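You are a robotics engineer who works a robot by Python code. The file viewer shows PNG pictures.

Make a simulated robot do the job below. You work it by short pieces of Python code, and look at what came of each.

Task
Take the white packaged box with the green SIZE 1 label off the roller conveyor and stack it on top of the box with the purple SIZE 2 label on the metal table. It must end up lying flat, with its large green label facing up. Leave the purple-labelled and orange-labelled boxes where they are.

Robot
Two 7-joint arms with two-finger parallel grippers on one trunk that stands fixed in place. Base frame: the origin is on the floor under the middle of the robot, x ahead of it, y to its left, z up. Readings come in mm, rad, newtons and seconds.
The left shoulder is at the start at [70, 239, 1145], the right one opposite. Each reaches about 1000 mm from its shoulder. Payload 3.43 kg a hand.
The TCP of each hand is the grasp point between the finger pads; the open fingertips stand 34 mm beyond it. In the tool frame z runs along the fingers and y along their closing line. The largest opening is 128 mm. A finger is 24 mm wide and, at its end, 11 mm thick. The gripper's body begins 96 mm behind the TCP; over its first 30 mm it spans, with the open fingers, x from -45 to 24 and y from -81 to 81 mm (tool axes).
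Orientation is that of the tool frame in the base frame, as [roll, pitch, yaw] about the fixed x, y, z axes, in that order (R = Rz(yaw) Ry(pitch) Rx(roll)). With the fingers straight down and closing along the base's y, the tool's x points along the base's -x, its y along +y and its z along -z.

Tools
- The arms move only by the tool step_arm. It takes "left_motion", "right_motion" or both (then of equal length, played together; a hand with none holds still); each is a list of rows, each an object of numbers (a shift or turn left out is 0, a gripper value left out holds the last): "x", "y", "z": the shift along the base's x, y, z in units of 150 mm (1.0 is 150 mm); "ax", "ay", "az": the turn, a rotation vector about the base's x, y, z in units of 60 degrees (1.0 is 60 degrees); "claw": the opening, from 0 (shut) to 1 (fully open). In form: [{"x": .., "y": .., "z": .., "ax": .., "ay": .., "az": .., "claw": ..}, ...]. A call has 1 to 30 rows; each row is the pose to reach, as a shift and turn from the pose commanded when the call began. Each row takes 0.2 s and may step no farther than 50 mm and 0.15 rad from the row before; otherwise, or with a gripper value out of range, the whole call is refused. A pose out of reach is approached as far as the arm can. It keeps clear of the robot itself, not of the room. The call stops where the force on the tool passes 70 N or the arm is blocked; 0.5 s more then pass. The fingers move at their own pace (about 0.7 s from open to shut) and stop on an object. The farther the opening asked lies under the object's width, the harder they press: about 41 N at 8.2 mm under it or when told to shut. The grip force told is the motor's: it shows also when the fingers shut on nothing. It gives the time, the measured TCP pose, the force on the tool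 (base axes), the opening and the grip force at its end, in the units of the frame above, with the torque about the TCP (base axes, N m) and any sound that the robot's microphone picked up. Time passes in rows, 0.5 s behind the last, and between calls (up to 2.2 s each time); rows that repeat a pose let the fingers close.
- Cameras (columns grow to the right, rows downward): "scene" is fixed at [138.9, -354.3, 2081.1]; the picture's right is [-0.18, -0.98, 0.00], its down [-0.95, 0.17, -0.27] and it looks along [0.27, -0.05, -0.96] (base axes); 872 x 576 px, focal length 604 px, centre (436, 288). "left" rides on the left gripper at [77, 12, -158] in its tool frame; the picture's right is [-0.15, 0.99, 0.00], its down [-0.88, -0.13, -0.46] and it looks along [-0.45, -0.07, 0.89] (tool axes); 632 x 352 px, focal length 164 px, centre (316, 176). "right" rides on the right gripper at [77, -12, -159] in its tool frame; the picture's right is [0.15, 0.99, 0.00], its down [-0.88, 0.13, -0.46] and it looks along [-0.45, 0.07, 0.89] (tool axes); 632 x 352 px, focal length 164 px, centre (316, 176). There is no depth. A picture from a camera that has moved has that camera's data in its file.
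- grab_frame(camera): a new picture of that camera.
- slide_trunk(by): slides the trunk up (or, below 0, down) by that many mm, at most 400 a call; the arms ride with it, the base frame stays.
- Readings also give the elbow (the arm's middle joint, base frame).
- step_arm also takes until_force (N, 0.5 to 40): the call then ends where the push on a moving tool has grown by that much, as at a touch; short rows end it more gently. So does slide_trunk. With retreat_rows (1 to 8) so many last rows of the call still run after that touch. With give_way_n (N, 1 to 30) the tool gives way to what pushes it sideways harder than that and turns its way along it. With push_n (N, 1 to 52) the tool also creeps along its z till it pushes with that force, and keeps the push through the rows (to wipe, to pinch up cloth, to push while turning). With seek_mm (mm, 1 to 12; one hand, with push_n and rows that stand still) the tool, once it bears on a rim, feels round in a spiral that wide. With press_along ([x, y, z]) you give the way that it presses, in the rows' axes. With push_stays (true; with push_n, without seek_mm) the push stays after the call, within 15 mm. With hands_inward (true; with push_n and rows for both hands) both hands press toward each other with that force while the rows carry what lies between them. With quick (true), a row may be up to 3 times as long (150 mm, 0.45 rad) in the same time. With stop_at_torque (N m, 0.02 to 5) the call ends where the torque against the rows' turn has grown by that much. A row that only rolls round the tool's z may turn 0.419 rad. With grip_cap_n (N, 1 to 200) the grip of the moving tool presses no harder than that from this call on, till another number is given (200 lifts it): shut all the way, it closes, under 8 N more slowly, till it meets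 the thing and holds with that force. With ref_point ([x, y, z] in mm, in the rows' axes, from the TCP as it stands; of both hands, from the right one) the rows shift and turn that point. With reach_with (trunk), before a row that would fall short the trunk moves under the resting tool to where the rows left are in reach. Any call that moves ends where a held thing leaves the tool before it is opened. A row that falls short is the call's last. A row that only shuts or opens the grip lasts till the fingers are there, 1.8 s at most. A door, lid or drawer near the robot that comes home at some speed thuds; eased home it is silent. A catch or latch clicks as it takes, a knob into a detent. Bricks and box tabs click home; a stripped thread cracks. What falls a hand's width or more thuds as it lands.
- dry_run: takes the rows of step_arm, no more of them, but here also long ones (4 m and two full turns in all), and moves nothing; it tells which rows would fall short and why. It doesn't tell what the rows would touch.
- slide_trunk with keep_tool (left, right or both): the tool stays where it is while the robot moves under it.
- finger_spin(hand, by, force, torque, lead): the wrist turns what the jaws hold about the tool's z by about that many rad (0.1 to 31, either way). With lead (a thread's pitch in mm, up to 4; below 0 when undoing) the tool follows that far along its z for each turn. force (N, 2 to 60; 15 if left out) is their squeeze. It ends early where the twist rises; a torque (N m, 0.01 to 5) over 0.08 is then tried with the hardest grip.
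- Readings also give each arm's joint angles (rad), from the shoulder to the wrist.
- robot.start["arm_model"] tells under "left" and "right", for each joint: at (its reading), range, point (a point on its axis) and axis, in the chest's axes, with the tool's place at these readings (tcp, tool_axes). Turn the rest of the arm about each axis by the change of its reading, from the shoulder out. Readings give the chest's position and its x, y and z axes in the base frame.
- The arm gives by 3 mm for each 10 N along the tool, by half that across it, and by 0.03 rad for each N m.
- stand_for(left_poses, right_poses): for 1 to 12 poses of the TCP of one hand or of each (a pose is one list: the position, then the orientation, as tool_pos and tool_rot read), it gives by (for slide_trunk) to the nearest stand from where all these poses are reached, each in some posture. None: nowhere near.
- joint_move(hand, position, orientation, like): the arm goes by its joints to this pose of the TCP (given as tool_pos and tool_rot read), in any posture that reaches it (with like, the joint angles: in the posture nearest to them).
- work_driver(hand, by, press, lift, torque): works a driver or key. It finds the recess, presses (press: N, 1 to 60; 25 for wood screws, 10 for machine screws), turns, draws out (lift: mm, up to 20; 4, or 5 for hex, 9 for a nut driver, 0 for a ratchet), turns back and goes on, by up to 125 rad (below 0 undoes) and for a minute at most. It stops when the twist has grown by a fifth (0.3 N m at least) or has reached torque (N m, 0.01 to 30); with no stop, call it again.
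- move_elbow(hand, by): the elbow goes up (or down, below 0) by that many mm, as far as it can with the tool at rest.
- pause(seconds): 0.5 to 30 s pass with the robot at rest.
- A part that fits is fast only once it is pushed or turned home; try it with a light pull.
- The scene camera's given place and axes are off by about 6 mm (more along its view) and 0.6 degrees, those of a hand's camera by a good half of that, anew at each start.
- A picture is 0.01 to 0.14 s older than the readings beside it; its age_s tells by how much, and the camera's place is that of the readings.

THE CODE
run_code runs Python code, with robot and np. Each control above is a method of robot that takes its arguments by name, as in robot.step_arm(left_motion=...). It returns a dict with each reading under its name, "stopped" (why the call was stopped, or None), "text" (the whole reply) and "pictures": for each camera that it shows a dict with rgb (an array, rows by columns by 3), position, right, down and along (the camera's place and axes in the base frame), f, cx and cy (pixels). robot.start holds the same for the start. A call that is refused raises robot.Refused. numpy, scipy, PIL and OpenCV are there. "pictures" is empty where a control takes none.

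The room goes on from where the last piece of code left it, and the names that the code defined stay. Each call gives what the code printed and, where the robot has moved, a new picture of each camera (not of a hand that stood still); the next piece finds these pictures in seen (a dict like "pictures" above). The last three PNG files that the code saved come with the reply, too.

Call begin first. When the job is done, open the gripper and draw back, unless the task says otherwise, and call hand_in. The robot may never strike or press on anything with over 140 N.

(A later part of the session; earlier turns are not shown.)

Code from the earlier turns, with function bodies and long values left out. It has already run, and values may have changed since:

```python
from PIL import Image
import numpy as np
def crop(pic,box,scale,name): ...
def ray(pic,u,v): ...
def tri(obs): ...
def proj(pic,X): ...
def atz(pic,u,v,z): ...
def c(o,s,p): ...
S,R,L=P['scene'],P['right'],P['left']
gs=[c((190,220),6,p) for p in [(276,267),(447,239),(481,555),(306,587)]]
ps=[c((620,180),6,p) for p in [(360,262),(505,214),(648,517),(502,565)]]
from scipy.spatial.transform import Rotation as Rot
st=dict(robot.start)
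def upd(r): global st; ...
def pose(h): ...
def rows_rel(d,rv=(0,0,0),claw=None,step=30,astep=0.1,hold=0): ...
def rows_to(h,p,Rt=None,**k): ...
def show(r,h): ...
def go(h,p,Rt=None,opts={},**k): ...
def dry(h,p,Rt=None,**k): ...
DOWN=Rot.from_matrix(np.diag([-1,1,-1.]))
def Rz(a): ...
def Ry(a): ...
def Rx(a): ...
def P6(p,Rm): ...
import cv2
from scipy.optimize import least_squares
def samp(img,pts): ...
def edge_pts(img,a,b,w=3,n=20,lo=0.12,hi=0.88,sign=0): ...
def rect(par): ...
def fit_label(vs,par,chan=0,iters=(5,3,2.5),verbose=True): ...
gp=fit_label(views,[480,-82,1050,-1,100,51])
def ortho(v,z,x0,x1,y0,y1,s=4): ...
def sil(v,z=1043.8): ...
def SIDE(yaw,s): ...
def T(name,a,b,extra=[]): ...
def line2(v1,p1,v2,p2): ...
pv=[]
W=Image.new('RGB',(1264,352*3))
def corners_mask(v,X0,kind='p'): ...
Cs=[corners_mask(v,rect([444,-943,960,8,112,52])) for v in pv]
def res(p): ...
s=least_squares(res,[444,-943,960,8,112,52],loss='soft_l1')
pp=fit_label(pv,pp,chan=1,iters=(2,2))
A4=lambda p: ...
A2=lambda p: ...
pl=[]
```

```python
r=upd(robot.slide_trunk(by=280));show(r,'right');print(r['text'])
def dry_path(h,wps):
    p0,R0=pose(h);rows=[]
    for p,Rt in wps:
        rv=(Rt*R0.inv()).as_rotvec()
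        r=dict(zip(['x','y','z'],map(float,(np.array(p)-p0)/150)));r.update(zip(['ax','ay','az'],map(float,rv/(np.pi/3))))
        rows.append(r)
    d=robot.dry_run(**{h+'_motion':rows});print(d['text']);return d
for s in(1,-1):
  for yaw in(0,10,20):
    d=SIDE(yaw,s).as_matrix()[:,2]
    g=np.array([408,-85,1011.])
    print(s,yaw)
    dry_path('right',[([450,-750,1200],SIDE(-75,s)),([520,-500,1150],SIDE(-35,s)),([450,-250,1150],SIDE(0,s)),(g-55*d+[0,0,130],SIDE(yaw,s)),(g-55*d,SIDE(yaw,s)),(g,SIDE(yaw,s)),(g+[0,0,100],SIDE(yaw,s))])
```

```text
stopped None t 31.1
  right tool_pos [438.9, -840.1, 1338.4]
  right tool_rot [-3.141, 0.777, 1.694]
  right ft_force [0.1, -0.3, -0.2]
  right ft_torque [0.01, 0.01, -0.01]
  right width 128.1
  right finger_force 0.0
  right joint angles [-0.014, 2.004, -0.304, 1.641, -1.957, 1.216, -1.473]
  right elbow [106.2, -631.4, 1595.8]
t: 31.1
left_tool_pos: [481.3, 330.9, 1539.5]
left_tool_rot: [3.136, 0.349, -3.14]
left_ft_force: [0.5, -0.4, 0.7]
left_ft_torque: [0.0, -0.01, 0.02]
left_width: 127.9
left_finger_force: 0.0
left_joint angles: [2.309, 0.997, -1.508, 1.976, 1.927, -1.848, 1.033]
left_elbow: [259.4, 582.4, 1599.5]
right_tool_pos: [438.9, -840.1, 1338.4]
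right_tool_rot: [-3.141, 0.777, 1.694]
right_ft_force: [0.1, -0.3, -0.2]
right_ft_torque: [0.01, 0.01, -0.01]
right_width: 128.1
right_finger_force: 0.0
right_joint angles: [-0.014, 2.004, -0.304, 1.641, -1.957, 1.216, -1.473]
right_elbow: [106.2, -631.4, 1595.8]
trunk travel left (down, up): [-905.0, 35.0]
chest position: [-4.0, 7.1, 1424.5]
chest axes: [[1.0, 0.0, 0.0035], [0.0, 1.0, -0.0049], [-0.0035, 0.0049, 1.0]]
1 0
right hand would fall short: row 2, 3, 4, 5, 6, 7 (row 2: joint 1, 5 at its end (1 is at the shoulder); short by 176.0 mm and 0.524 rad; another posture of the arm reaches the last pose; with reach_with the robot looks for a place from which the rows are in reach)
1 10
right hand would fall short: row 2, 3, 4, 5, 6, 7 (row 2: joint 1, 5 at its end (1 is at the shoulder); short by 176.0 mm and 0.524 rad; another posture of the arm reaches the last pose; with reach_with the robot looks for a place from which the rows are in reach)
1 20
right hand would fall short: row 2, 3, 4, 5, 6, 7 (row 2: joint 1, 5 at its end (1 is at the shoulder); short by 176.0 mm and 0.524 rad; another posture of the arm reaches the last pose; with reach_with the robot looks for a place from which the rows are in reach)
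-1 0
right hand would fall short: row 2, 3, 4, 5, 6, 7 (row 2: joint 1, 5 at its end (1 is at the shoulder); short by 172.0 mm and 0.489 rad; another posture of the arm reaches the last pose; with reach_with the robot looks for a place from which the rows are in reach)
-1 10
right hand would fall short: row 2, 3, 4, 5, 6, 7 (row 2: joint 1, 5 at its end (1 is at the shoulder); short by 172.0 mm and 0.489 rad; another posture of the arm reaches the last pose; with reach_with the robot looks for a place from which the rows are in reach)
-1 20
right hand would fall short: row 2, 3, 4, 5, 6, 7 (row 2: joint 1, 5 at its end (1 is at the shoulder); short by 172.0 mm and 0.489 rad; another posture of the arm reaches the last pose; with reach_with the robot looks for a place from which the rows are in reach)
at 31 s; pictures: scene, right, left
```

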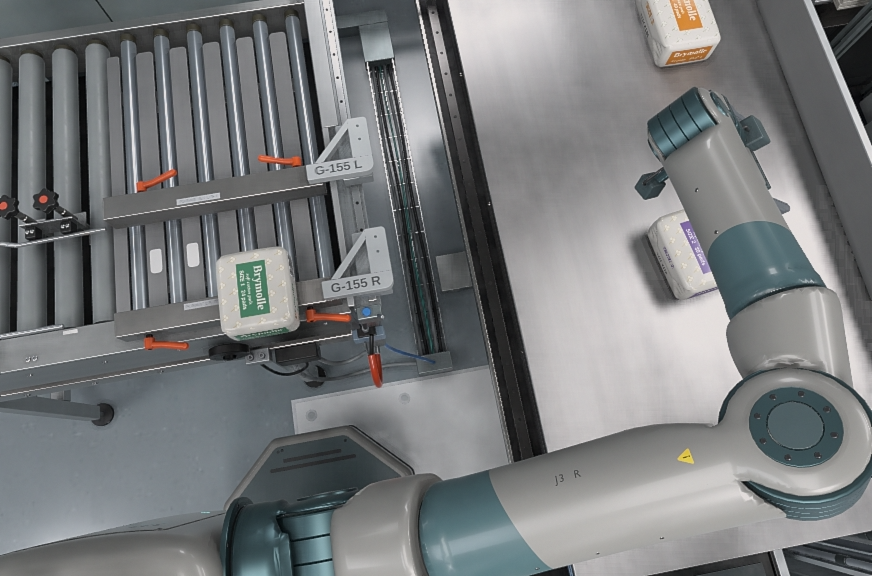

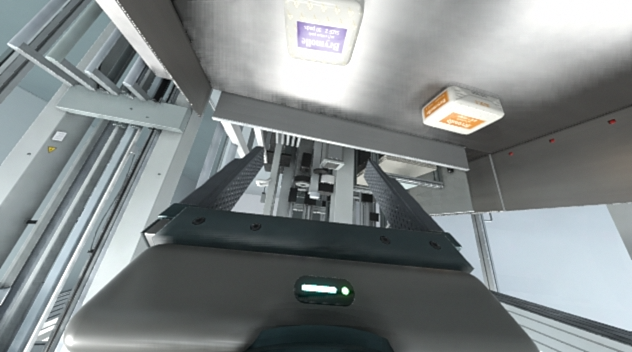

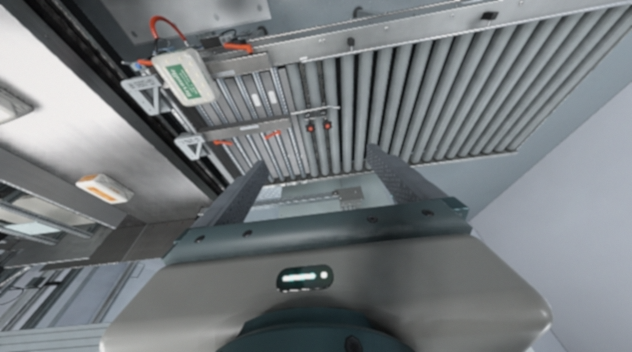

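```python
M=robot.start['arm_model']['right']
AT=np.array(M['at']);PT=np.array(M['point']);AX=np.array(M['axis']);AX/=np.linalg.norm(AX,axis=1)[:,None];RG=np.array(M['range'])
def fk(q,cz=None):
    cp=np.array(st['chest position'],float);CA=np.array(st['chest axes']).T
    if cz is not None: cp[2]=cz
    Rm=CA.copy();t=cp.copy();pts=[]
    for i in range(7):
        pts.append(Rm@PT[i]+t)
        Ri=Rot.from_rotvec(AX[i]*(q[i]-AT[i])).as_matrix()
        t=t+Rm@(PT[i]-Ri@PT[i]);Rm=Rm@Ri
    return Rm@np.array(M['tcp'])+t,Rm@np.array(M['tool_axes']).T,np.array(pts)
p,Rm,pts=fk(st['right_joint angles']);print(p,Rot.from_matrix(Rm).as_euler('xyz'),pts[3])
def ik(p,Rt,q0,cz=None,w=0.5):
    Rt_=Rt.as_matrix()
    def res(q):
        a,b,_=fk(q,cz)
        return np.r_[a-p,200*Rot.from_matrix(b@Rt_.T).as_rotvec(),w*(q-q0)]
    s=least_squares(res,np.clip(q0,RG[:,0]+.02,RG[:,1]-.02),bounds=(RG[:,0]+.01,RG[:,1]-.01),max_nfev=60)
    return s.x,np.linalg.norm(s.fun[:6])
rng=np.random.default_rng(0)
import time
t0=time.time()
for name,p,Rt in [('pick0',[408,-85,1011],SIDE(0,1)),('pick15',[408,-95,1011],SIDE(15,1)),('place',[420,-830,1011],SIDE(-81,1))]:
    print(name);sol=[]
    for k in range(25):
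        q,e=ik(np.array(p,float),Rt,rng.uniform(RG[:,0],RG[:,1]))
        if e<1: sol.append(q)
    for q in sorted(sol,key=lambda q:q[2]): print('  ',q,fk(q)[2][3].round(),round(min((q-RG[:,0]).min(),(RG[:,1]-q).min()),2))
print(time.time()-t0)
```

```text
[ 443.97 -844.   1333.64] [-3.14  0.77  1.69] [ 102.65 -629.81 1595.01]
pick0
   [ 0.64  0.42 -2.08  2.07  2.02  2.   -2.97] [ 298. -388. 1093.] 0.01
   [ 0.64  0.42 -2.08  2.08 -1.12 -2.    0.17] [ 298. -388. 1093.] 0.01
   [ 0.44  0.5  -1.81  2.08 -1.24 -1.77  0.07] [ 229. -414. 1067.] 0.24
   [ 0.08  0.5  -1.37  2.08 -1.39 -1.4  -0.02] [ 109. -416. 1036.] 0.44
   [-0.51  0.1  -0.57  2.08 -1.72 -0.54 -0.04] [-113. -265. 1036.] 0.44
   [-0.6  -0.09 -0.38  2.08  1.15  0.28 -2.99] [-147. -187. 1056.] 0.01
   [-0.65 -0.24 -0.25  2.08  0.43  0.14 -2.33] [-157. -128. 1076.] 0.16
   [-0.66 -0.25 -0.24  2.08 -2.85 -0.13  0.94] [-157. -122. 1078.] 0.01
   [-0.68 -0.39 -0.13  2.08 -0.85  0.19 -1.12] [-155.  -70. 1098.] 0.01
   [-0.68 -0.39 -0.13  2.08  2.29 -0.19  2.02] [-155.  -70. 1098.] 0.01
   [-0.68 -0.39 -0.13  2.08 -0.85  0.19 -1.12] [-155.  -70. 1098.] 0.01
pick15
   [ 0.92  0.41 -2.46  2.13 -1.06 -2.    0.41] [ 372. -391. 1161.] 0.01
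   [ 0.68  0.59 -2.12  2.13  1.93  1.69 -2.88] [ 290. -454. 1127.] 0.12
   [ 0.45  0.67 -1.81  2.13 -1.3  -1.45  0.18] [ 216. -480. 1102.] 0.38
   [ 0.29  0.69 -1.6   2.13 -1.34 -1.3   0.14] [ 168. -485. 1088.] 0.38
   [ 0.27  0.69 -1.59  2.13 -1.34 -1.29  0.14] [ 164. -485. 1087.] 0.38
   [ 0.15  0.69 -1.43  2.13 -1.37 -1.17  0.11] [ 126. -483. 1077.] 0.38
   [ 0.14  0.68 -1.42  2.13 -1.38 -1.16  0.11] [ 124. -483. 1076.] 0.38
   [-0.56  0.13 -0.36  2.13 -1.74 -0.12  0.09] [-132. -282. 1047.] 0.38
   [-0.59  0.05 -0.29  2.13 -2.79 -0.02  1.11] [-142. -250. 1050.] 0.07
   [-0.59  0.05 -0.29  2.13  0.27  0.02 -1.96] [-143. -250. 1051.] 0.38
   [-0.6   0.03 -0.27  2.13  2.29 -0.03  2.3 ] [-145. -240. 1052.] 0.38
   [-0.6   0.02 -0.26  2.13  2.18 -0.04  2.41] [-146. -238. 1052.] 0.38
   [-0.6   0.   -0.24  2.13  1.93 -0.06  2.65] [-147. -230. 1053.] 0.35
   [-0.64 -0.39  0.08  2.13  1.52 -0.54  2.89] [-141.  -78. 1085.] 0.01
   [-0.64 -0.39  0.08  2.13 -1.62  0.55 -0.25] [-140.  -76. 1085.] 0.01
   [-0.64 -0.39  0.08  2.13 -1.62  0.55 -0.25] [-140.  -76. 1085.] 0.01
   [ 2.96  2.56  2.15  2.13 -1.46 -0.82  0.05] [  19. -451. 1055.] 0.01
place
   [ 1.26  1.07 -2.56  1.39  0.27 -1.63  1.27] [ 273. -603. 1331.] 0.01
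   [ 1.14  1.13 -2.32  1.39  0.15 -1.65  1.16] [ 245. -615. 1319.] 0.24
   [ 0.68  1.21 -1.61  1.39 -0.11 -1.66  0.92] [ 182. -626. 1282.] 0.35
   [ 0.32  1.18 -1.09  1.39  2.85  1.63 -2.39] [ 144. -622. 1249.] 0.01
   [ 0.32  1.18 -1.09  1.39  2.85  1.63 -2.39] [ 144. -622. 1249.] 0.01
   [ 0.26  1.16 -0.99  1.39  2.81  1.62 -2.42] [ 136. -620. 1241.] 0.05
   [-0.07  0.95 -0.31  1.39 -0.65 -1.46  0.42] [  83. -580. 1166.] 0.55
   [-0.11  0.79 -0.03  1.39 -0.83 -1.32  0.27] [  68. -540. 1119.] 0.69
   [-0.11  0.76  0.01  1.39 -0.86 -1.29  0.24] [  67. -532. 1112.] 0.72
   [-0.07  0.54  0.3   1.39 -1.07 -1.07  0.08] [  75. -467. 1061.] 0.94
   [-0.05  0.5   0.36  1.39 -1.11 -1.01  0.04] [  80. -452. 1053.] 0.9
   [ 0.02  0.36  0.55  1.39 -1.24 -0.84 -0.05] [ 106. -404. 1030.] 0.76
   [ 0.17  0.19  0.84  1.39 -1.45 -0.56 -0.14] [ 161. -342. 1018.] 0.59
   [0.18 0.18 0.86 1.39 1.68 0.55 2.99] [ 165. -338. 1018.] 0.01
   [0.19 0.18 0.87 1.39 1.67 0.54 2.99] [ 167. -337. 1018.] 0.01
   [0.32 0.09 1.08 1.39 1.47 0.34 2.99] [ 217. -303. 1026.] 0.01
   [ 0.54  0.01  1.41  1.39 -2.85 -0.09  0.75] [ 293. -274. 1059.] 0.01
   [ 0.58  0.01  1.46  1.39  2.85 -0.09  1.29] [ 305. -273. 1067.] 0.01
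   [ 0.92  0.06  1.97  1.39  1.52 -0.48  2.2 ] [ 400. -292. 1156.] 0.46
3.016383647918701
at 31 s; pictures: none, as the robot has not moved
```

```python
pt=np.array([450,-560,1260.]);Rt=SIDE(-40,1)
q,e=ik(pt,Rt,np.array([0.2,0.9,-0.9,2.0,-0.9,-1.3,0.3]));print(q,e,fk(q)[2][3])
q0=np.array(st['right_joint angles'])
for s in np.linspace(0,1,6):
    a,b,pts=fk(q0+(q-q0)*s);print(a.round(),pts[3].round(),pts[5].round())
r=upd(robot.joint_move(hand='right',position=P6(pt,Rt)[:3],orientation=P6(pt,Rt)[3:],like=[float(x) for x in q]));show(r,'right')
for yaw in(0,10,20):
    s=1
    d=SIDE(yaw,s).as_matrix()[:,2]
    g=np.array([408,-85,1011.])
    print(s,yaw)
    dry_path('right',[([450,-300,1150],SIDE(0,s)),(g-55*d+[0,0,130],SIDE(yaw,s)),(g-55*d,SIDE(yaw,s)),(g,SIDE(yaw,s)),(g+[0,0,100],SIDE(yaw,s)),([450,-400,1111],SIDE(-20,s)),([420,-830,1111],SIDE(-81+yaw,s)),([420,-830,1011],SIDE(-81+yaw,s))])
```

```text
[-0.51  1.14  0.11  2.5  -0.57 -1.48 -0.05] 3.4285952897919665 [  12.83 -628.41 1256.15]
[ 444. -844. 1334.] [ 103. -630. 1595.] [ 424. -680. 1503.]
[ 551. -644. 1204.] [ 112. -653. 1524.] [ 427. -624. 1404.]
[ 594. -469. 1220.] [ 108. -664. 1450.] [ 407. -563. 1331.]
[ 592. -422. 1295.] [  89. -664. 1379.] [ 371. -504. 1284.]
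[ 550. -485. 1320.] [  56. -652. 1313.] [ 324. -452. 1261.]
[ 452. -562. 1258.] [  13. -628. 1256.] [ 271. -410. 1256.]
stopped None t 35.9
  right tool_pos [450.2, -560.6, 1260.7]
  right tool_rot [-1.573, 0.002, -2.268]
  right ft_force [-0.3, 0.3, 0.9]
  right ft_torque [0.01, 0.03, 0.02]
  right width 128.1
  right finger_force 0.1
  right joint angles [-0.525, 1.21, 0.082, 2.492, -0.553, -1.51, 0.023]
  right elbow [23.0, -640.8, 1280.2]
1 0
right hand would fall short: row 1, 2, 3 (row 1: joint 4 at its end (1 is at the shoulder); short by 278.0 mm and 0.681 rad; another posture of the arm reaches the last pose; with reach_with the robot looks for a place from which the rows are in reach)
1 10
right hand would fall short: row 1, 2, 3 (row 1: joint 4 at its end (1 is at the shoulder); short by 278.0 mm and 0.681 rad; another posture of the arm reaches the last pose; with reach_with the robot looks for a place from which the rows are in reach)
1 20
right hand would fall short: row 1, 2, 3 (row 1: joint 4 at its end (1 is at the shoulder); short by 278.0 mm and 0.681 rad; another posture of the arm reaches the last pose; with reach_with the robot looks for a place from which the rows are in reach)
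at 36 s; pictures: scene, right
```

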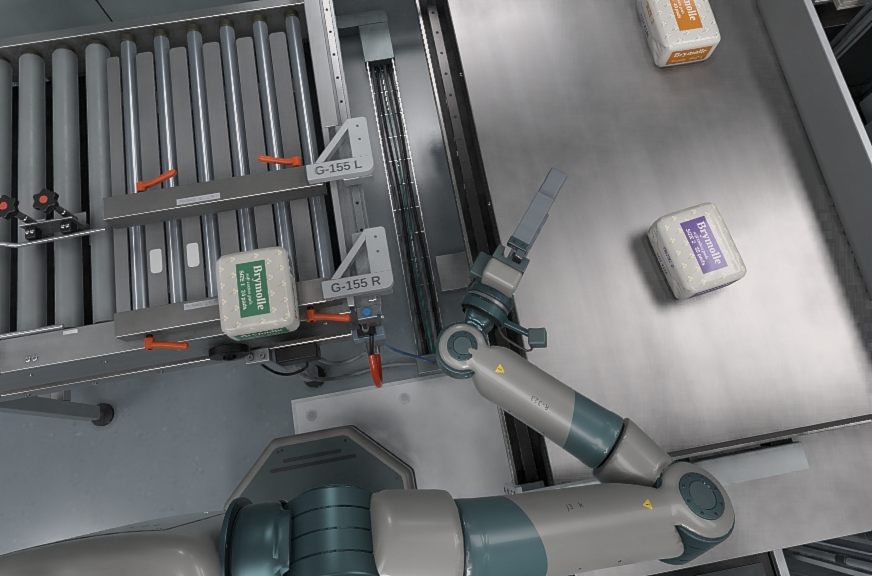

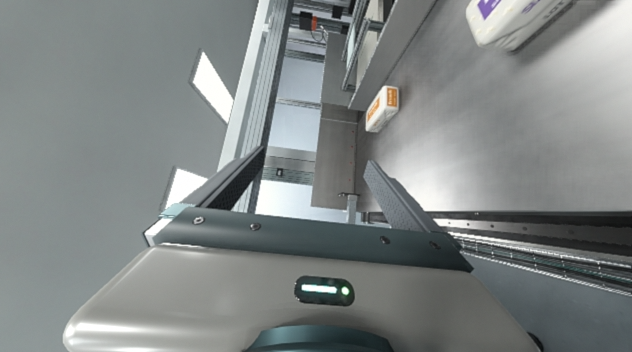

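```python
for yaw in(0,10,20):
    s=1
    d=SIDE(yaw,s).as_matrix()[:,2]
    g=np.array([408,-85,1011.])
    print(s,yaw)
    dry_path('right',[([490,-540,1130],SIDE(-25,s)),([360,-400,1070],SIDE(0,s)),(g-58*d+[0,0,20],SIDE(yaw,s)),(g-58*d,SIDE(yaw,s)),(g,SIDE(yaw,s)),(g+[0,0,70],SIDE(yaw,s)),([420,-400,1081],SIDE(-10,s)),([420,-830,1081],SIDE(-81+yaw,s)),([420,-830,1011],SIDE(-81+yaw,s))])
```

```text
1 0
every row is in reach
1 10
every row is in reach
1 20
every row is in reach
at 36 s; pictures: scene
```

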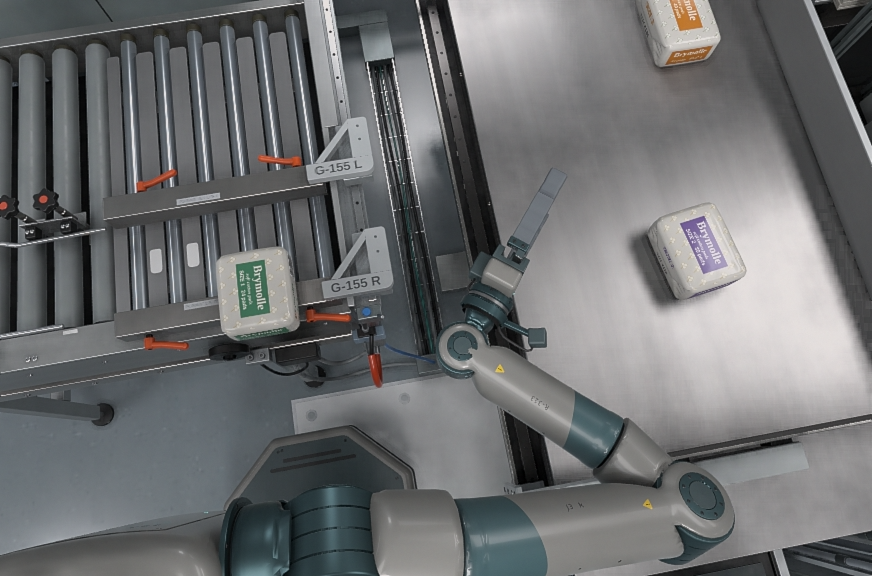

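```python
r=go('right',[490,-540,1130],SIDE(-25,1))
r=go('right',[355,-400,1075],SIDE(0,1),step=25)
```

```text
stopped None t 37.5
  right tool_pos [490.4, -539.6, 1129.5]
  right tool_rot [-1.567, -0.004, -2.007]
  right ft_force [0.3, -0.4, 0.0]
  right ft_torque [0.0, 0.01, -0.03]
  right width 128.1
  right finger_force 0.1
  right joint angles [-0.463, 1.087, -0.183, 2.175, -0.899, -1.084, 0.278]
  right elbow [6.4, -614.4, 1228.7]
stopped None t 39.7
  right tool_pos [355.5, -399.5, 1074.0]
  right tool_rot [-1.575, -0.002, -1.572]
  right ft_force [-0.1, -0.5, 0.5]
  right ft_torque [-0.03, 0.02, 0.0]
  right width 128.1
  right finger_force 0.2
  right joint angles [-0.833, 1.077, -0.311, 2.257, -1.552, -0.97, 0.623]
  right elbow [-64.1, -613.0, 1262.7]
at 40 s; pictures: scene, right
```

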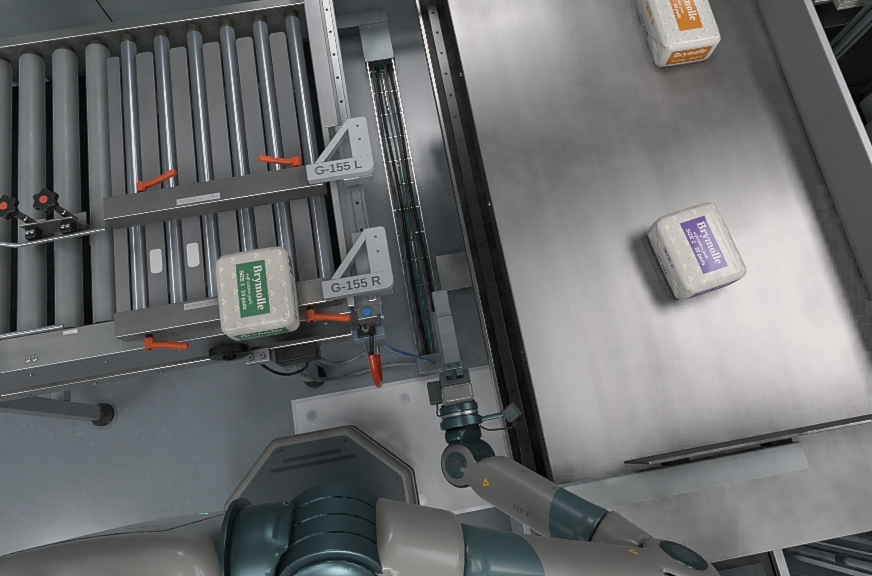

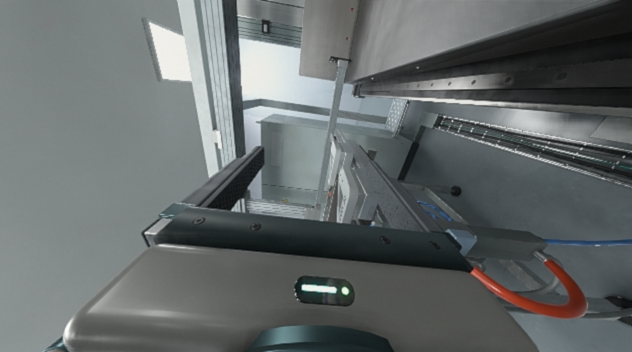

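```python
r=go('right',[345,-230,1065],SIDE(0,1),step=25)
r=go('right',[345,-83,1055],SIDE(0,1),step=25)
r=go('right',[345,-83,1012],SIDE(0,1),step=15,hold=2)
v=robot.grab_frame(camera='right')['pictures']['right'];gv=[v]
crop(v,(196,60,436,260),5,'a.png')
```

```text
stopped None t 42.4
  right tool_pos [344.1, -230.4, 1066.3]
  right tool_rot [-1.567, 0.004, -1.569]
  right ft_force [1.2, 1.0, -0.2]
  right ft_torque [-0.03, -0.01, -0.01]
  right width 128.1
  right finger_force 0.1
  right joint angles [-0.614, 0.649, -0.6, 2.353, -1.552, -0.845, 0.108]
  right elbow [-110.3, -485.0, 1120.5]
stopped None t 44.1
  right tool_pos [344.8, -83.6, 1052.9]
  right tool_rot [-1.568, 0.001, -1.575]
  right ft_force [-0.3, -0.7, -0.1]
  right ft_torque [-0.03, 0.01, 0.01]
  right width 128.1
  right finger_force 0.0
  right joint angles [-0.504, 0.297, -0.82, 2.227, -1.66, -0.834, -0.129]
  right elbow [-112.2, -342.2, 1049.8]
stopped None t 45.1
  right tool_pos [345.3, -82.3, 1012.1]
  right tool_rot [-1.574, -0.007, -1.572]
  right ft_force [-0.5, -0.6, -0.6]
  right ft_torque [0.01, 0.0, 0.01]
  right width 128.1
  right finger_force 0.0
  right joint angles [-0.483, 0.305, -0.822, 2.108, -1.728, -0.857, 0.005]
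  right elbow [-105.0, -346.9, 1048.0]
at 45 s; pictures: scene, right, a.png
```

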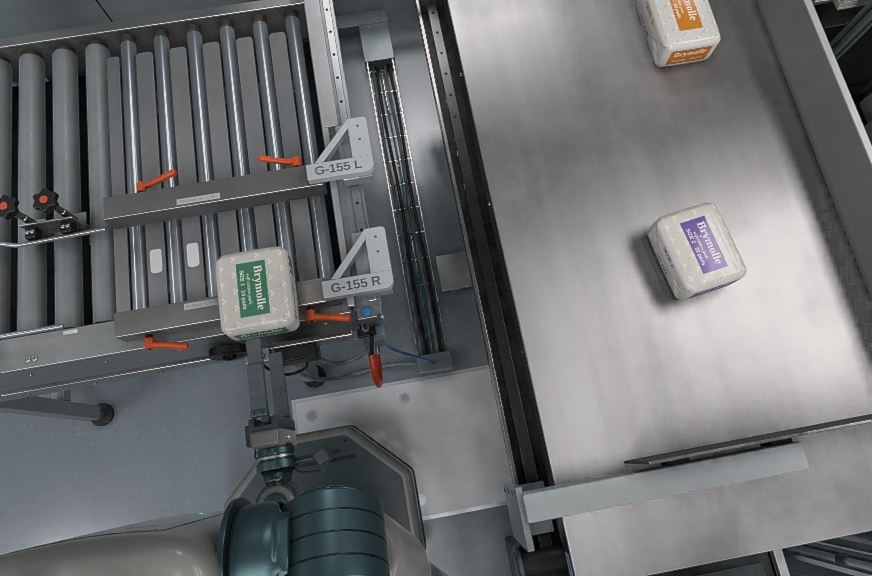

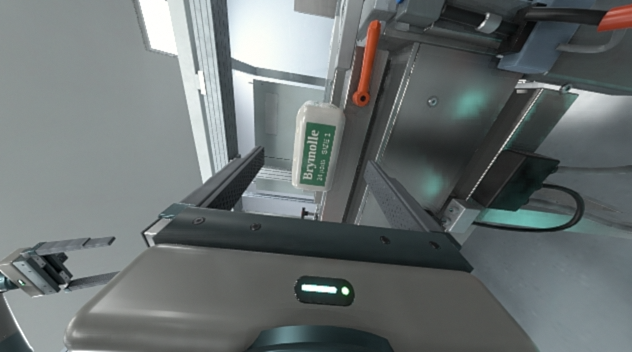

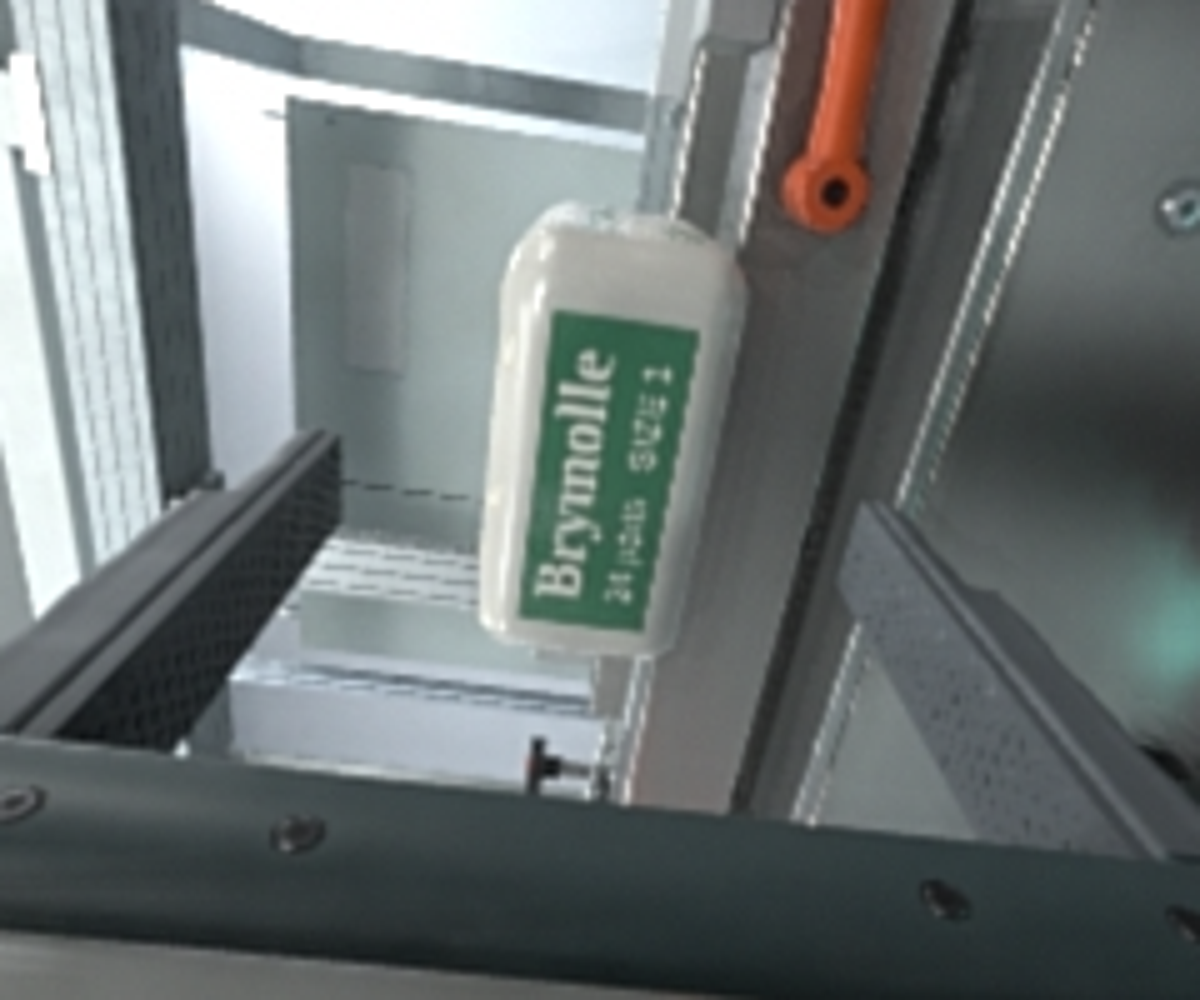

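```python
def atx(pic,u,v,x):
    p,d=ray(pic,u,v);return p+d*(x-p[0])/d[0]
v=gv[0]
for n,q in [('lab TR',(553,309)),('lab BR',(701,330)),('lab BL',(642,633)),('lab TL',(518,618))]:
    print(n,atx(v,*c((196,60),5,q),404))
for n,q in [('top',(493,400)),('top',(480,600)),('bot',(745,300)),('bot',(680,620))]:
    print(n,atx(v,*c((196,60),5,q),416))
print('rail',atx(v,*c((196,60),5,(760,150)),450),atx(v,*c((196,60),5,(630,750)),450))
print('hub',atx(v,*c((196,60),5,(835,190)),429))
p0,R0=pose('right')
for t in [(12,-64,34),(-12,-64,34),(12,64,34),(-12,64,34)]:
    print(t,(proj(v,p0+R0.apply(t))-[196,60])*5)
```

```text
lab TR [ 404.   -124.26 1031.65]
lab BR [ 404.   -124.85  993.26]
lab BL [404.   -33.15 992.51]
lab TL [ 404.    -32.72 1030.87]
top [ 416.    -95.25 1045.67]
top [ 416.    -30.49 1043.84]
bot [ 416.   -132.38  981.45]
bot [416.   -32.83 979.42]
rail [ 450.   -168.95  980.15] [450.    48.31 980.81]
hub [ 429.   -161.96  961.64]
(12, -64, 34) [349.34 425.99]
(-12, -64, 34) [348.77 517.1 ]
(12, 64, 34) [863.61 497.8 ]
(-12, 64, 34) [837.36 581.85]
at 45 s; pictures: none, as the robot has not moved
```

```python
r=go('right',[360,-81,1012.3],SIDE(0,1),claw=0.75,step=15,hold=2)
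r=go('right',[407,-81,1012.3],SIDE(0,1),step=8,hold=1,opts=dict(until_force=4))
v=robot.grab_frame(camera='right')['pictures']['right'];gv.append(v)
crop(v,(196,40,436,240),5,'a.png')
S1=robot.grab_frame(camera='scene')['pictures']['scene']
crop(S1,(190,220,350,400),5,'b.png')
```

```text
stopped None t 45.8
  right tool_pos [360.1, -81.9, 1013.2]
  right tool_rot [-1.57, 0.002, -1.563]
  right ft_force [0.8, -0.1, 0.1]
  right ft_torque [0.02, 0.01, -0.02]
  right width 96.0
  right finger_force 0.0
  right joint angles [-0.457, 0.302, -0.81, 2.103, -1.696, -0.834, -0.003]
  right elbow [-97.1, -342.7, 1041.7]
stopped None t 48.1
  right tool_pos [407.0, -80.1, 1011.9]
  right tool_rot [-1.569, 0.001, -1.574]
  right ft_force [0.2, 0.3, -0.4]
  right ft_torque [0.03, 0.0, -0.04]
  right width 96.0
  right finger_force 0.0
  right joint angles [-0.375, 0.258, -0.759, 2.068, -1.6, -0.791, -0.066]
  right elbow [-60.4, -325.1, 1028.2]
at 48 s; pictures: scene, right, a.png, b.png
```

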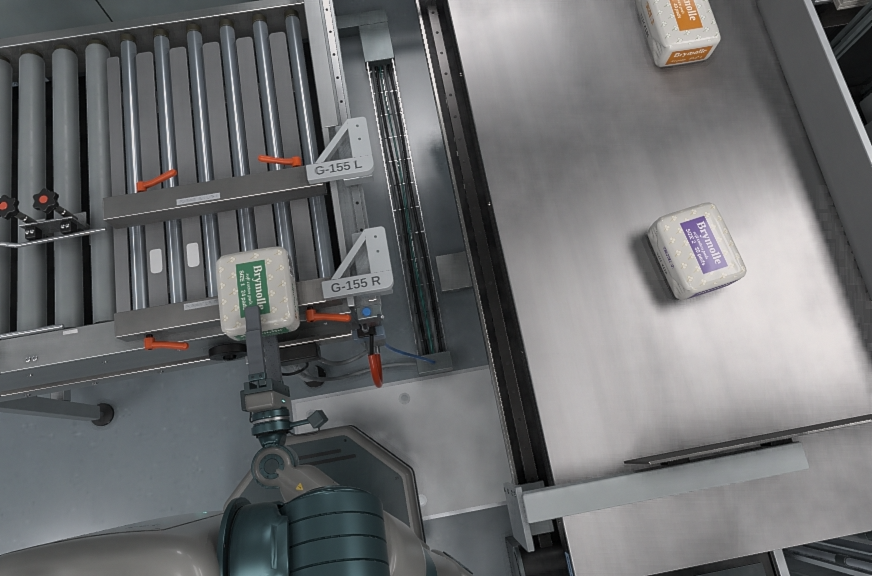

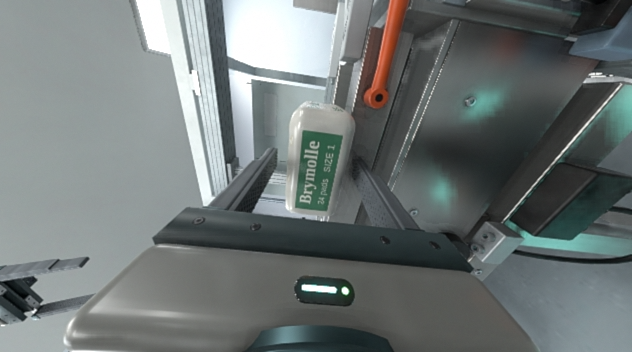

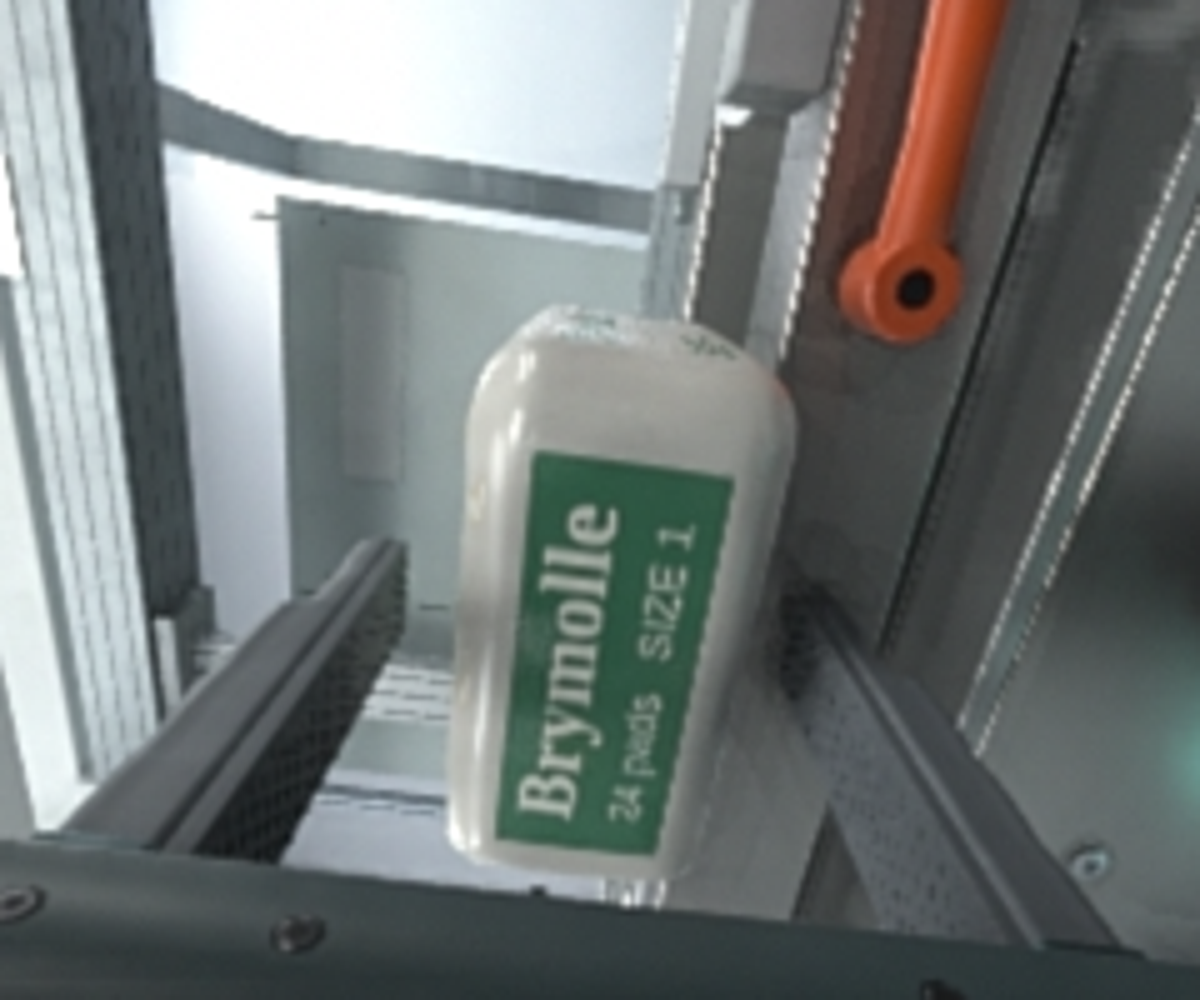

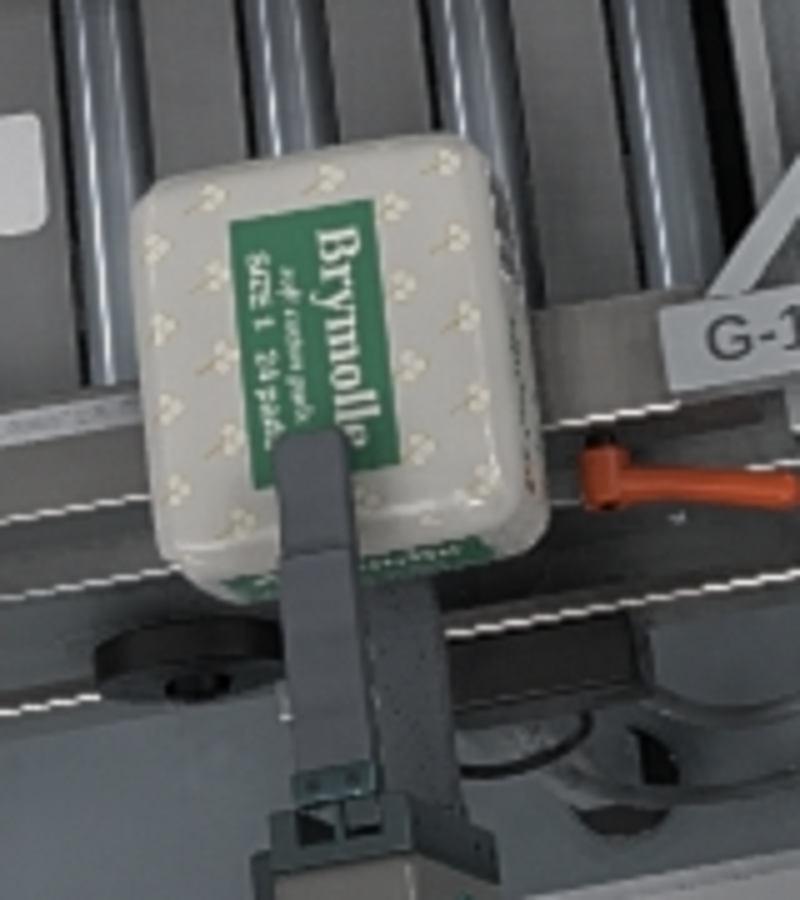

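```python
r=upd(robot.pause(seconds=1));print(r['right_ft_force'],r['right_ft_torque']);F0=np.array(r['right_ft_force'])
r=upd(robot.step_arm(right_motion=[{'claw':0.65},{'claw':0.58},{'claw':0.55},{'claw':0.52},{'claw':0.48},{'claw':0.0},{'claw':0.0},{'claw':0.0},{'claw':0.0}],grip_cap_n=30));show(r,'right');print(r['text'][-300:])
v=robot.grab_frame(camera='right')['pictures']['right'];gv.append(v)
crop(v,(196,40,436,240),5,'a.png')
```

```text
[0.6, 0.1, -0.5] [0.01, 0.0, -0.03]
stopped None t 51.8
  right tool_pos [407.8, -79.4, 1013.5]
  right tool_rot [-1.564, 0.006, -1.574]
  right ft_force [0.5, 0.5, 1.7]
  right ft_torque [0.0, -0.05, -0.01]
  right width 66.5
  right finger_force 24.3
  right joint angles [-0.375, 0.258, -0.759, 2.066, -1.606, -0.792, -0.054]
  right elbow [-60.0, -326.7, 1026.5]
 -0.759, 2.066, -1.606, -0.792, -0.054]
right_elbow: [-60.0, -326.7, 1026.5]
right joints allow a turn about the tool's z of: [2.967, -2.967]
trunk travel left (down, up): [-905.0, 35.0]
chest position: [-5.3, 8.7, 1426.0]
chest axes: [[1.0, 0.0, 0.0037], [0.0, 1.0, -0.0064], [-0.0037, 0.0064, 1.0]]
at 52 s; pictures: scene, right, a.png
```

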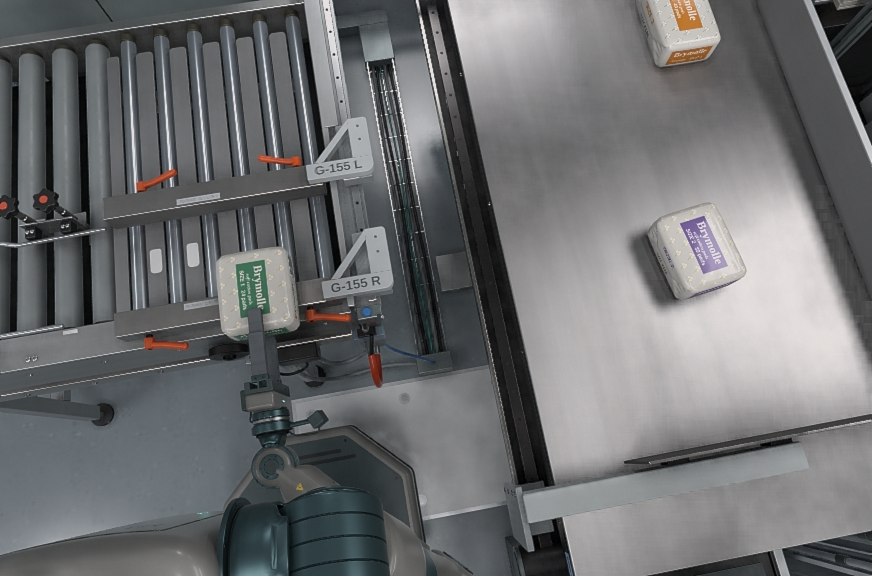

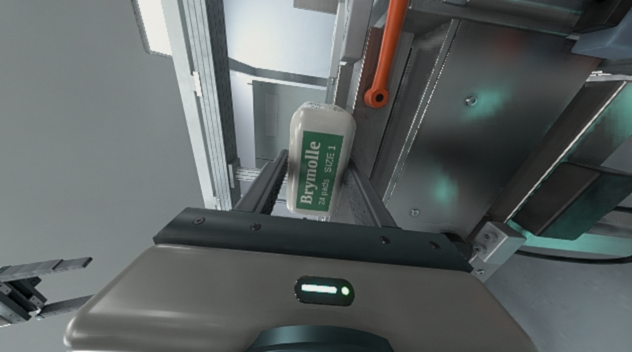

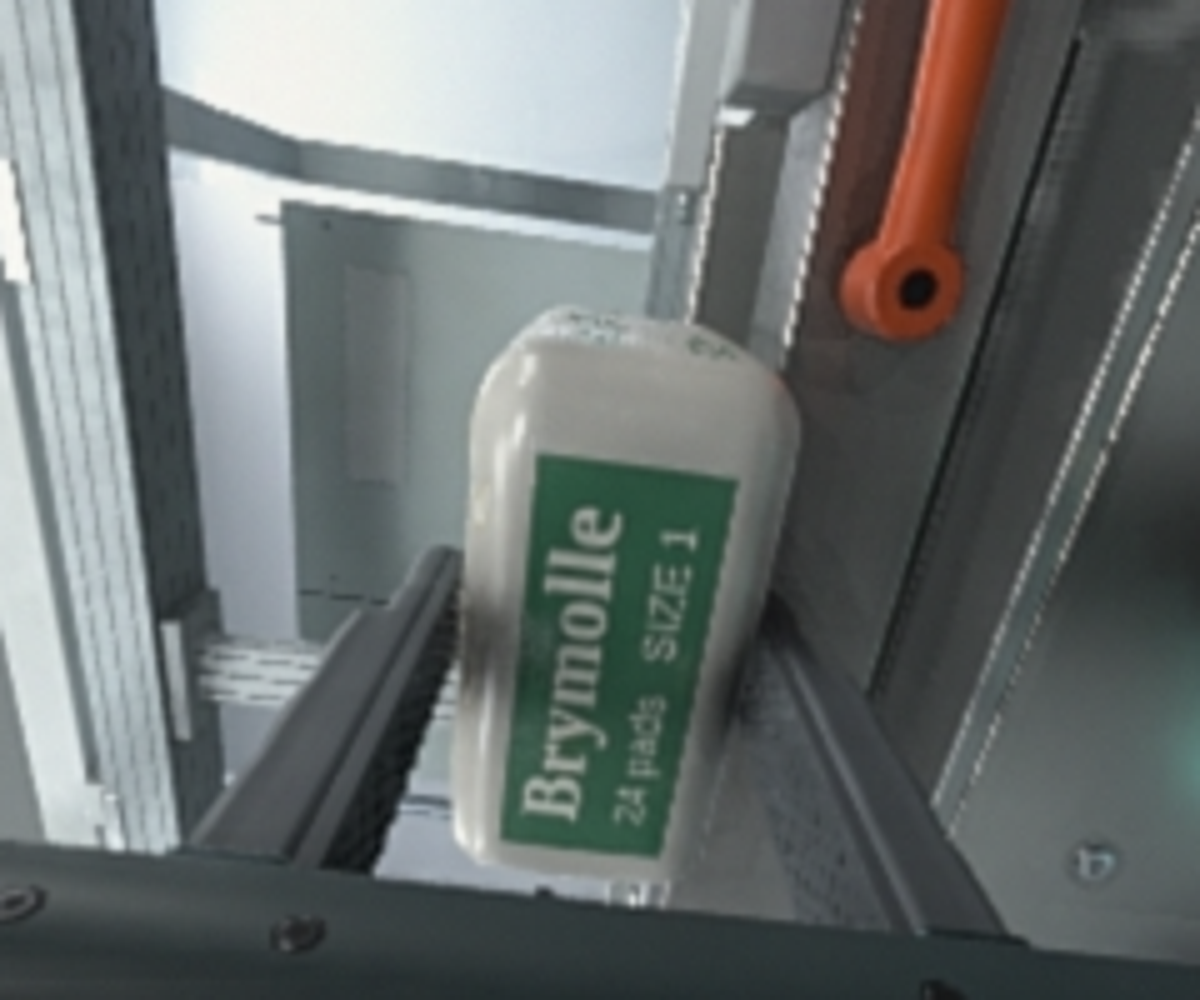

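```python
grip_pose=pose('right')
r=upd(robot.step_arm(right_motion=rows_rel([0,0,15],step=4,hold=3)));show(r,'right')
r=upd(robot.pause(seconds=1));print(r['right_ft_force'],r['right_ft_torque'])
v=robot.grab_frame(camera='right')['pictures']['right'];gv.append(v)
crop(v,(196,40,436,240),5,'a.png')
```

```text
stopped None t 53.8
  right tool_pos [405.9, -80.1, 1026.2]
  right tool_rot [-1.574, 0.002, -1.573]
  right ft_force [-0.3, -0.9, -2.3]
  right ft_torque [-0.01, 0.2, 0.0]
  right width 66.5
  right finger_force 24.3
  right joint angles [-0.386, 0.251, -0.752, 2.117, -1.552, -0.78, -0.138]
  right elbow [-67.8, -328.3, 1027.2]
[-0.5, 0.6, -2.6] [0.0, 0.18, 0.0]
at 55 s; pictures: scene, right, a.png
```

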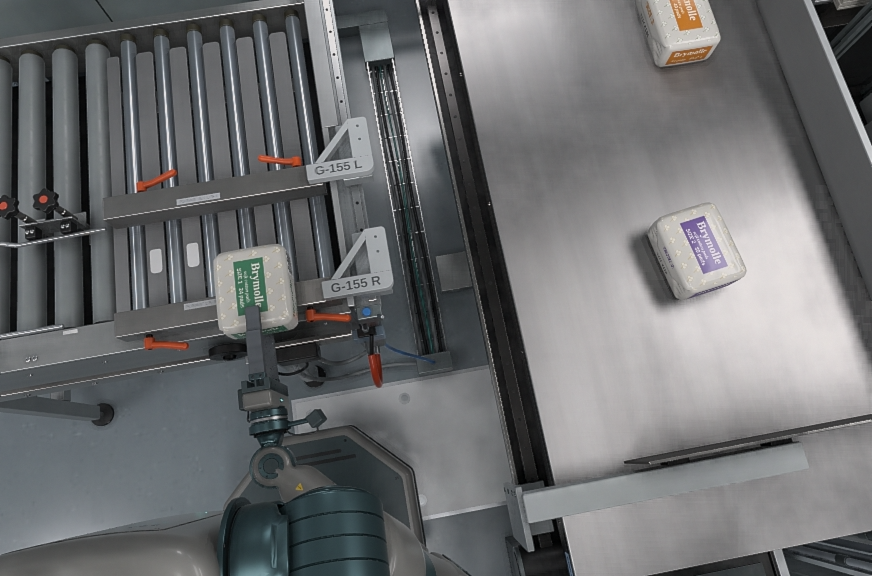

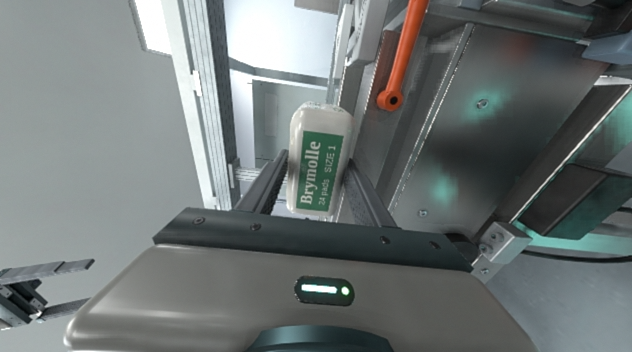

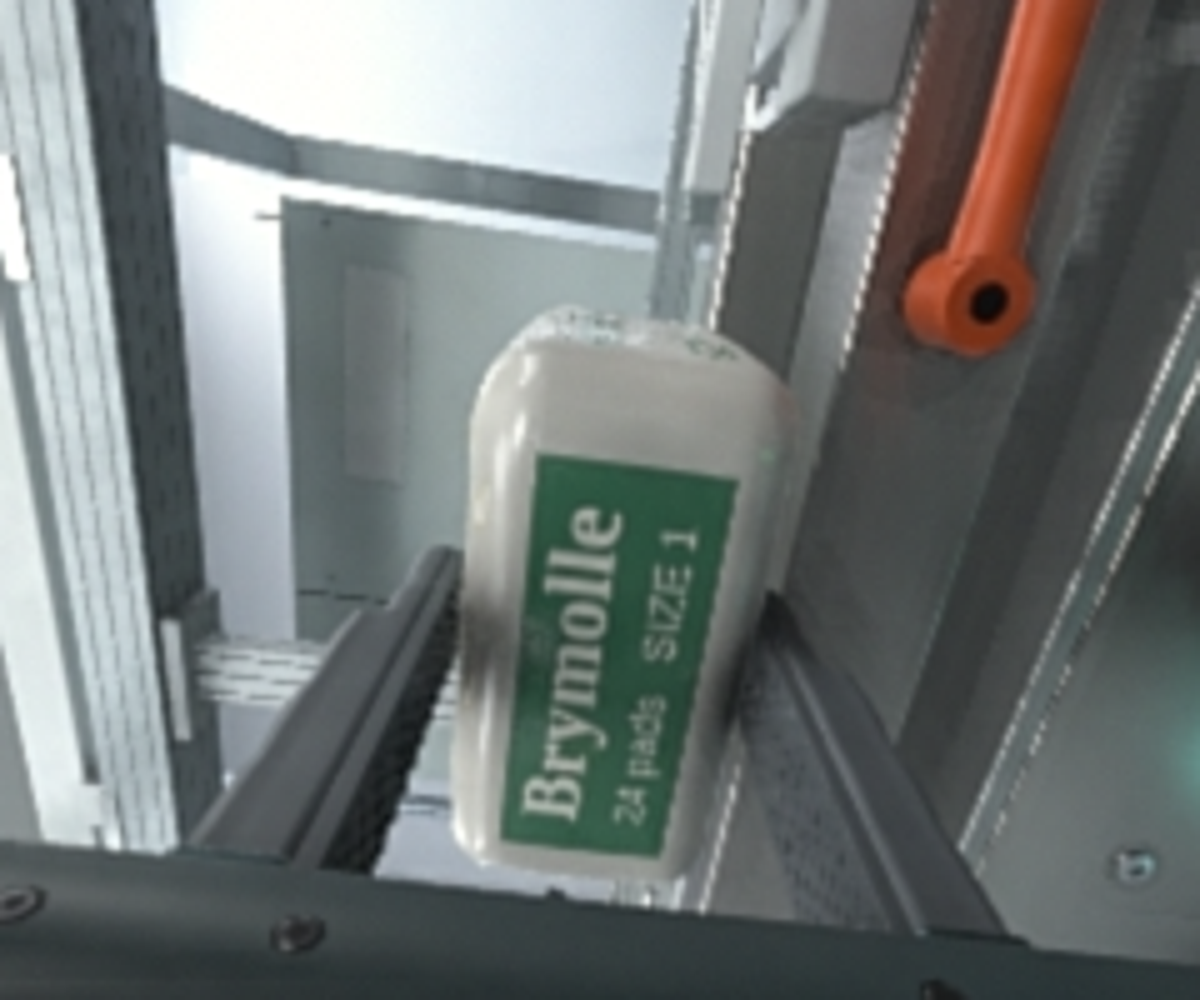

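```python
r=go('right',[410,-80,1090],SIDE(0,1),step=12)
for z in(905,1000,1050,1100): print(z,atz(S,625,462,z),atz(S,525,492,z),atz(S,530,521,z),atz(S,510,488,z))
dry('right',[440,-330,1095],SIDE(-5,1))
r=go('right',[440,-330,1095],SIDE(-5,1),step=15)
S1=robot.grab_frame(camera='scene')['pictures']['scene']
crop(S1,(480,380,872,576),3,'b.png')
crop(pv[0],(0,0,316,176),4,'a.png')
```

```text
stopped None t 56.5
  right tool_pos [409.4, -79.2, 1089.2]
  right tool_rot [-1.562, -0.001, -1.572]
  right ft_force [-0.3, -0.3, -1.8]
  right ft_torque [-0.03, 0.18, -0.02]
  right width 66.5
  right finger_force 23.6
  right joint angles [-0.375, 0.232, -0.757, 2.286, -1.384, -0.796, -0.396]
  right elbow [-63.9, -317.6, 1023.2]
905 [  72.45 -701.59  905.  ] [  53.71 -505.94  905.  ] [   3.08 -504.    905.  ] [  65.5  -480.16  905.  ]
1000 [  77.82 -673.54 1000.  ] [  60.59 -493.69 1000.  ] [  14.05 -491.91 1000.  ] [  71.43 -469.99 1000.  ]
1050 [  80.64 -658.77 1050.  ] [  64.21 -487.24 1050.  ] [  19.83 -485.54 1050.  ] [  74.55 -464.64 1050.  ]
1100 [  83.47 -644.01 1100.  ] [  67.83 -480.79 1100.  ] [  25.6  -479.18 1100.  ] [  77.67 -459.29 1100.  ]
every row is in reach
stopped None t 60.3
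  right tool_pos [438.9, -331.5, 1095.9]
  right tool_rot [-1.574, -0.004, -1.659]
  right ft_force [-0.2, -0.1, -2.9]
  right ft_torque [0.0, 0.19, 0.04]
  right width 66.5
  right finger_force 23.8
  right joint angles [-0.515, 0.71, -0.291, 2.342, -1.143, -0.744, -0.01]
  right elbow [-63.8, -512.5, 1122.9]
at 60 s; pictures: scene, right, b.png, a.png
```

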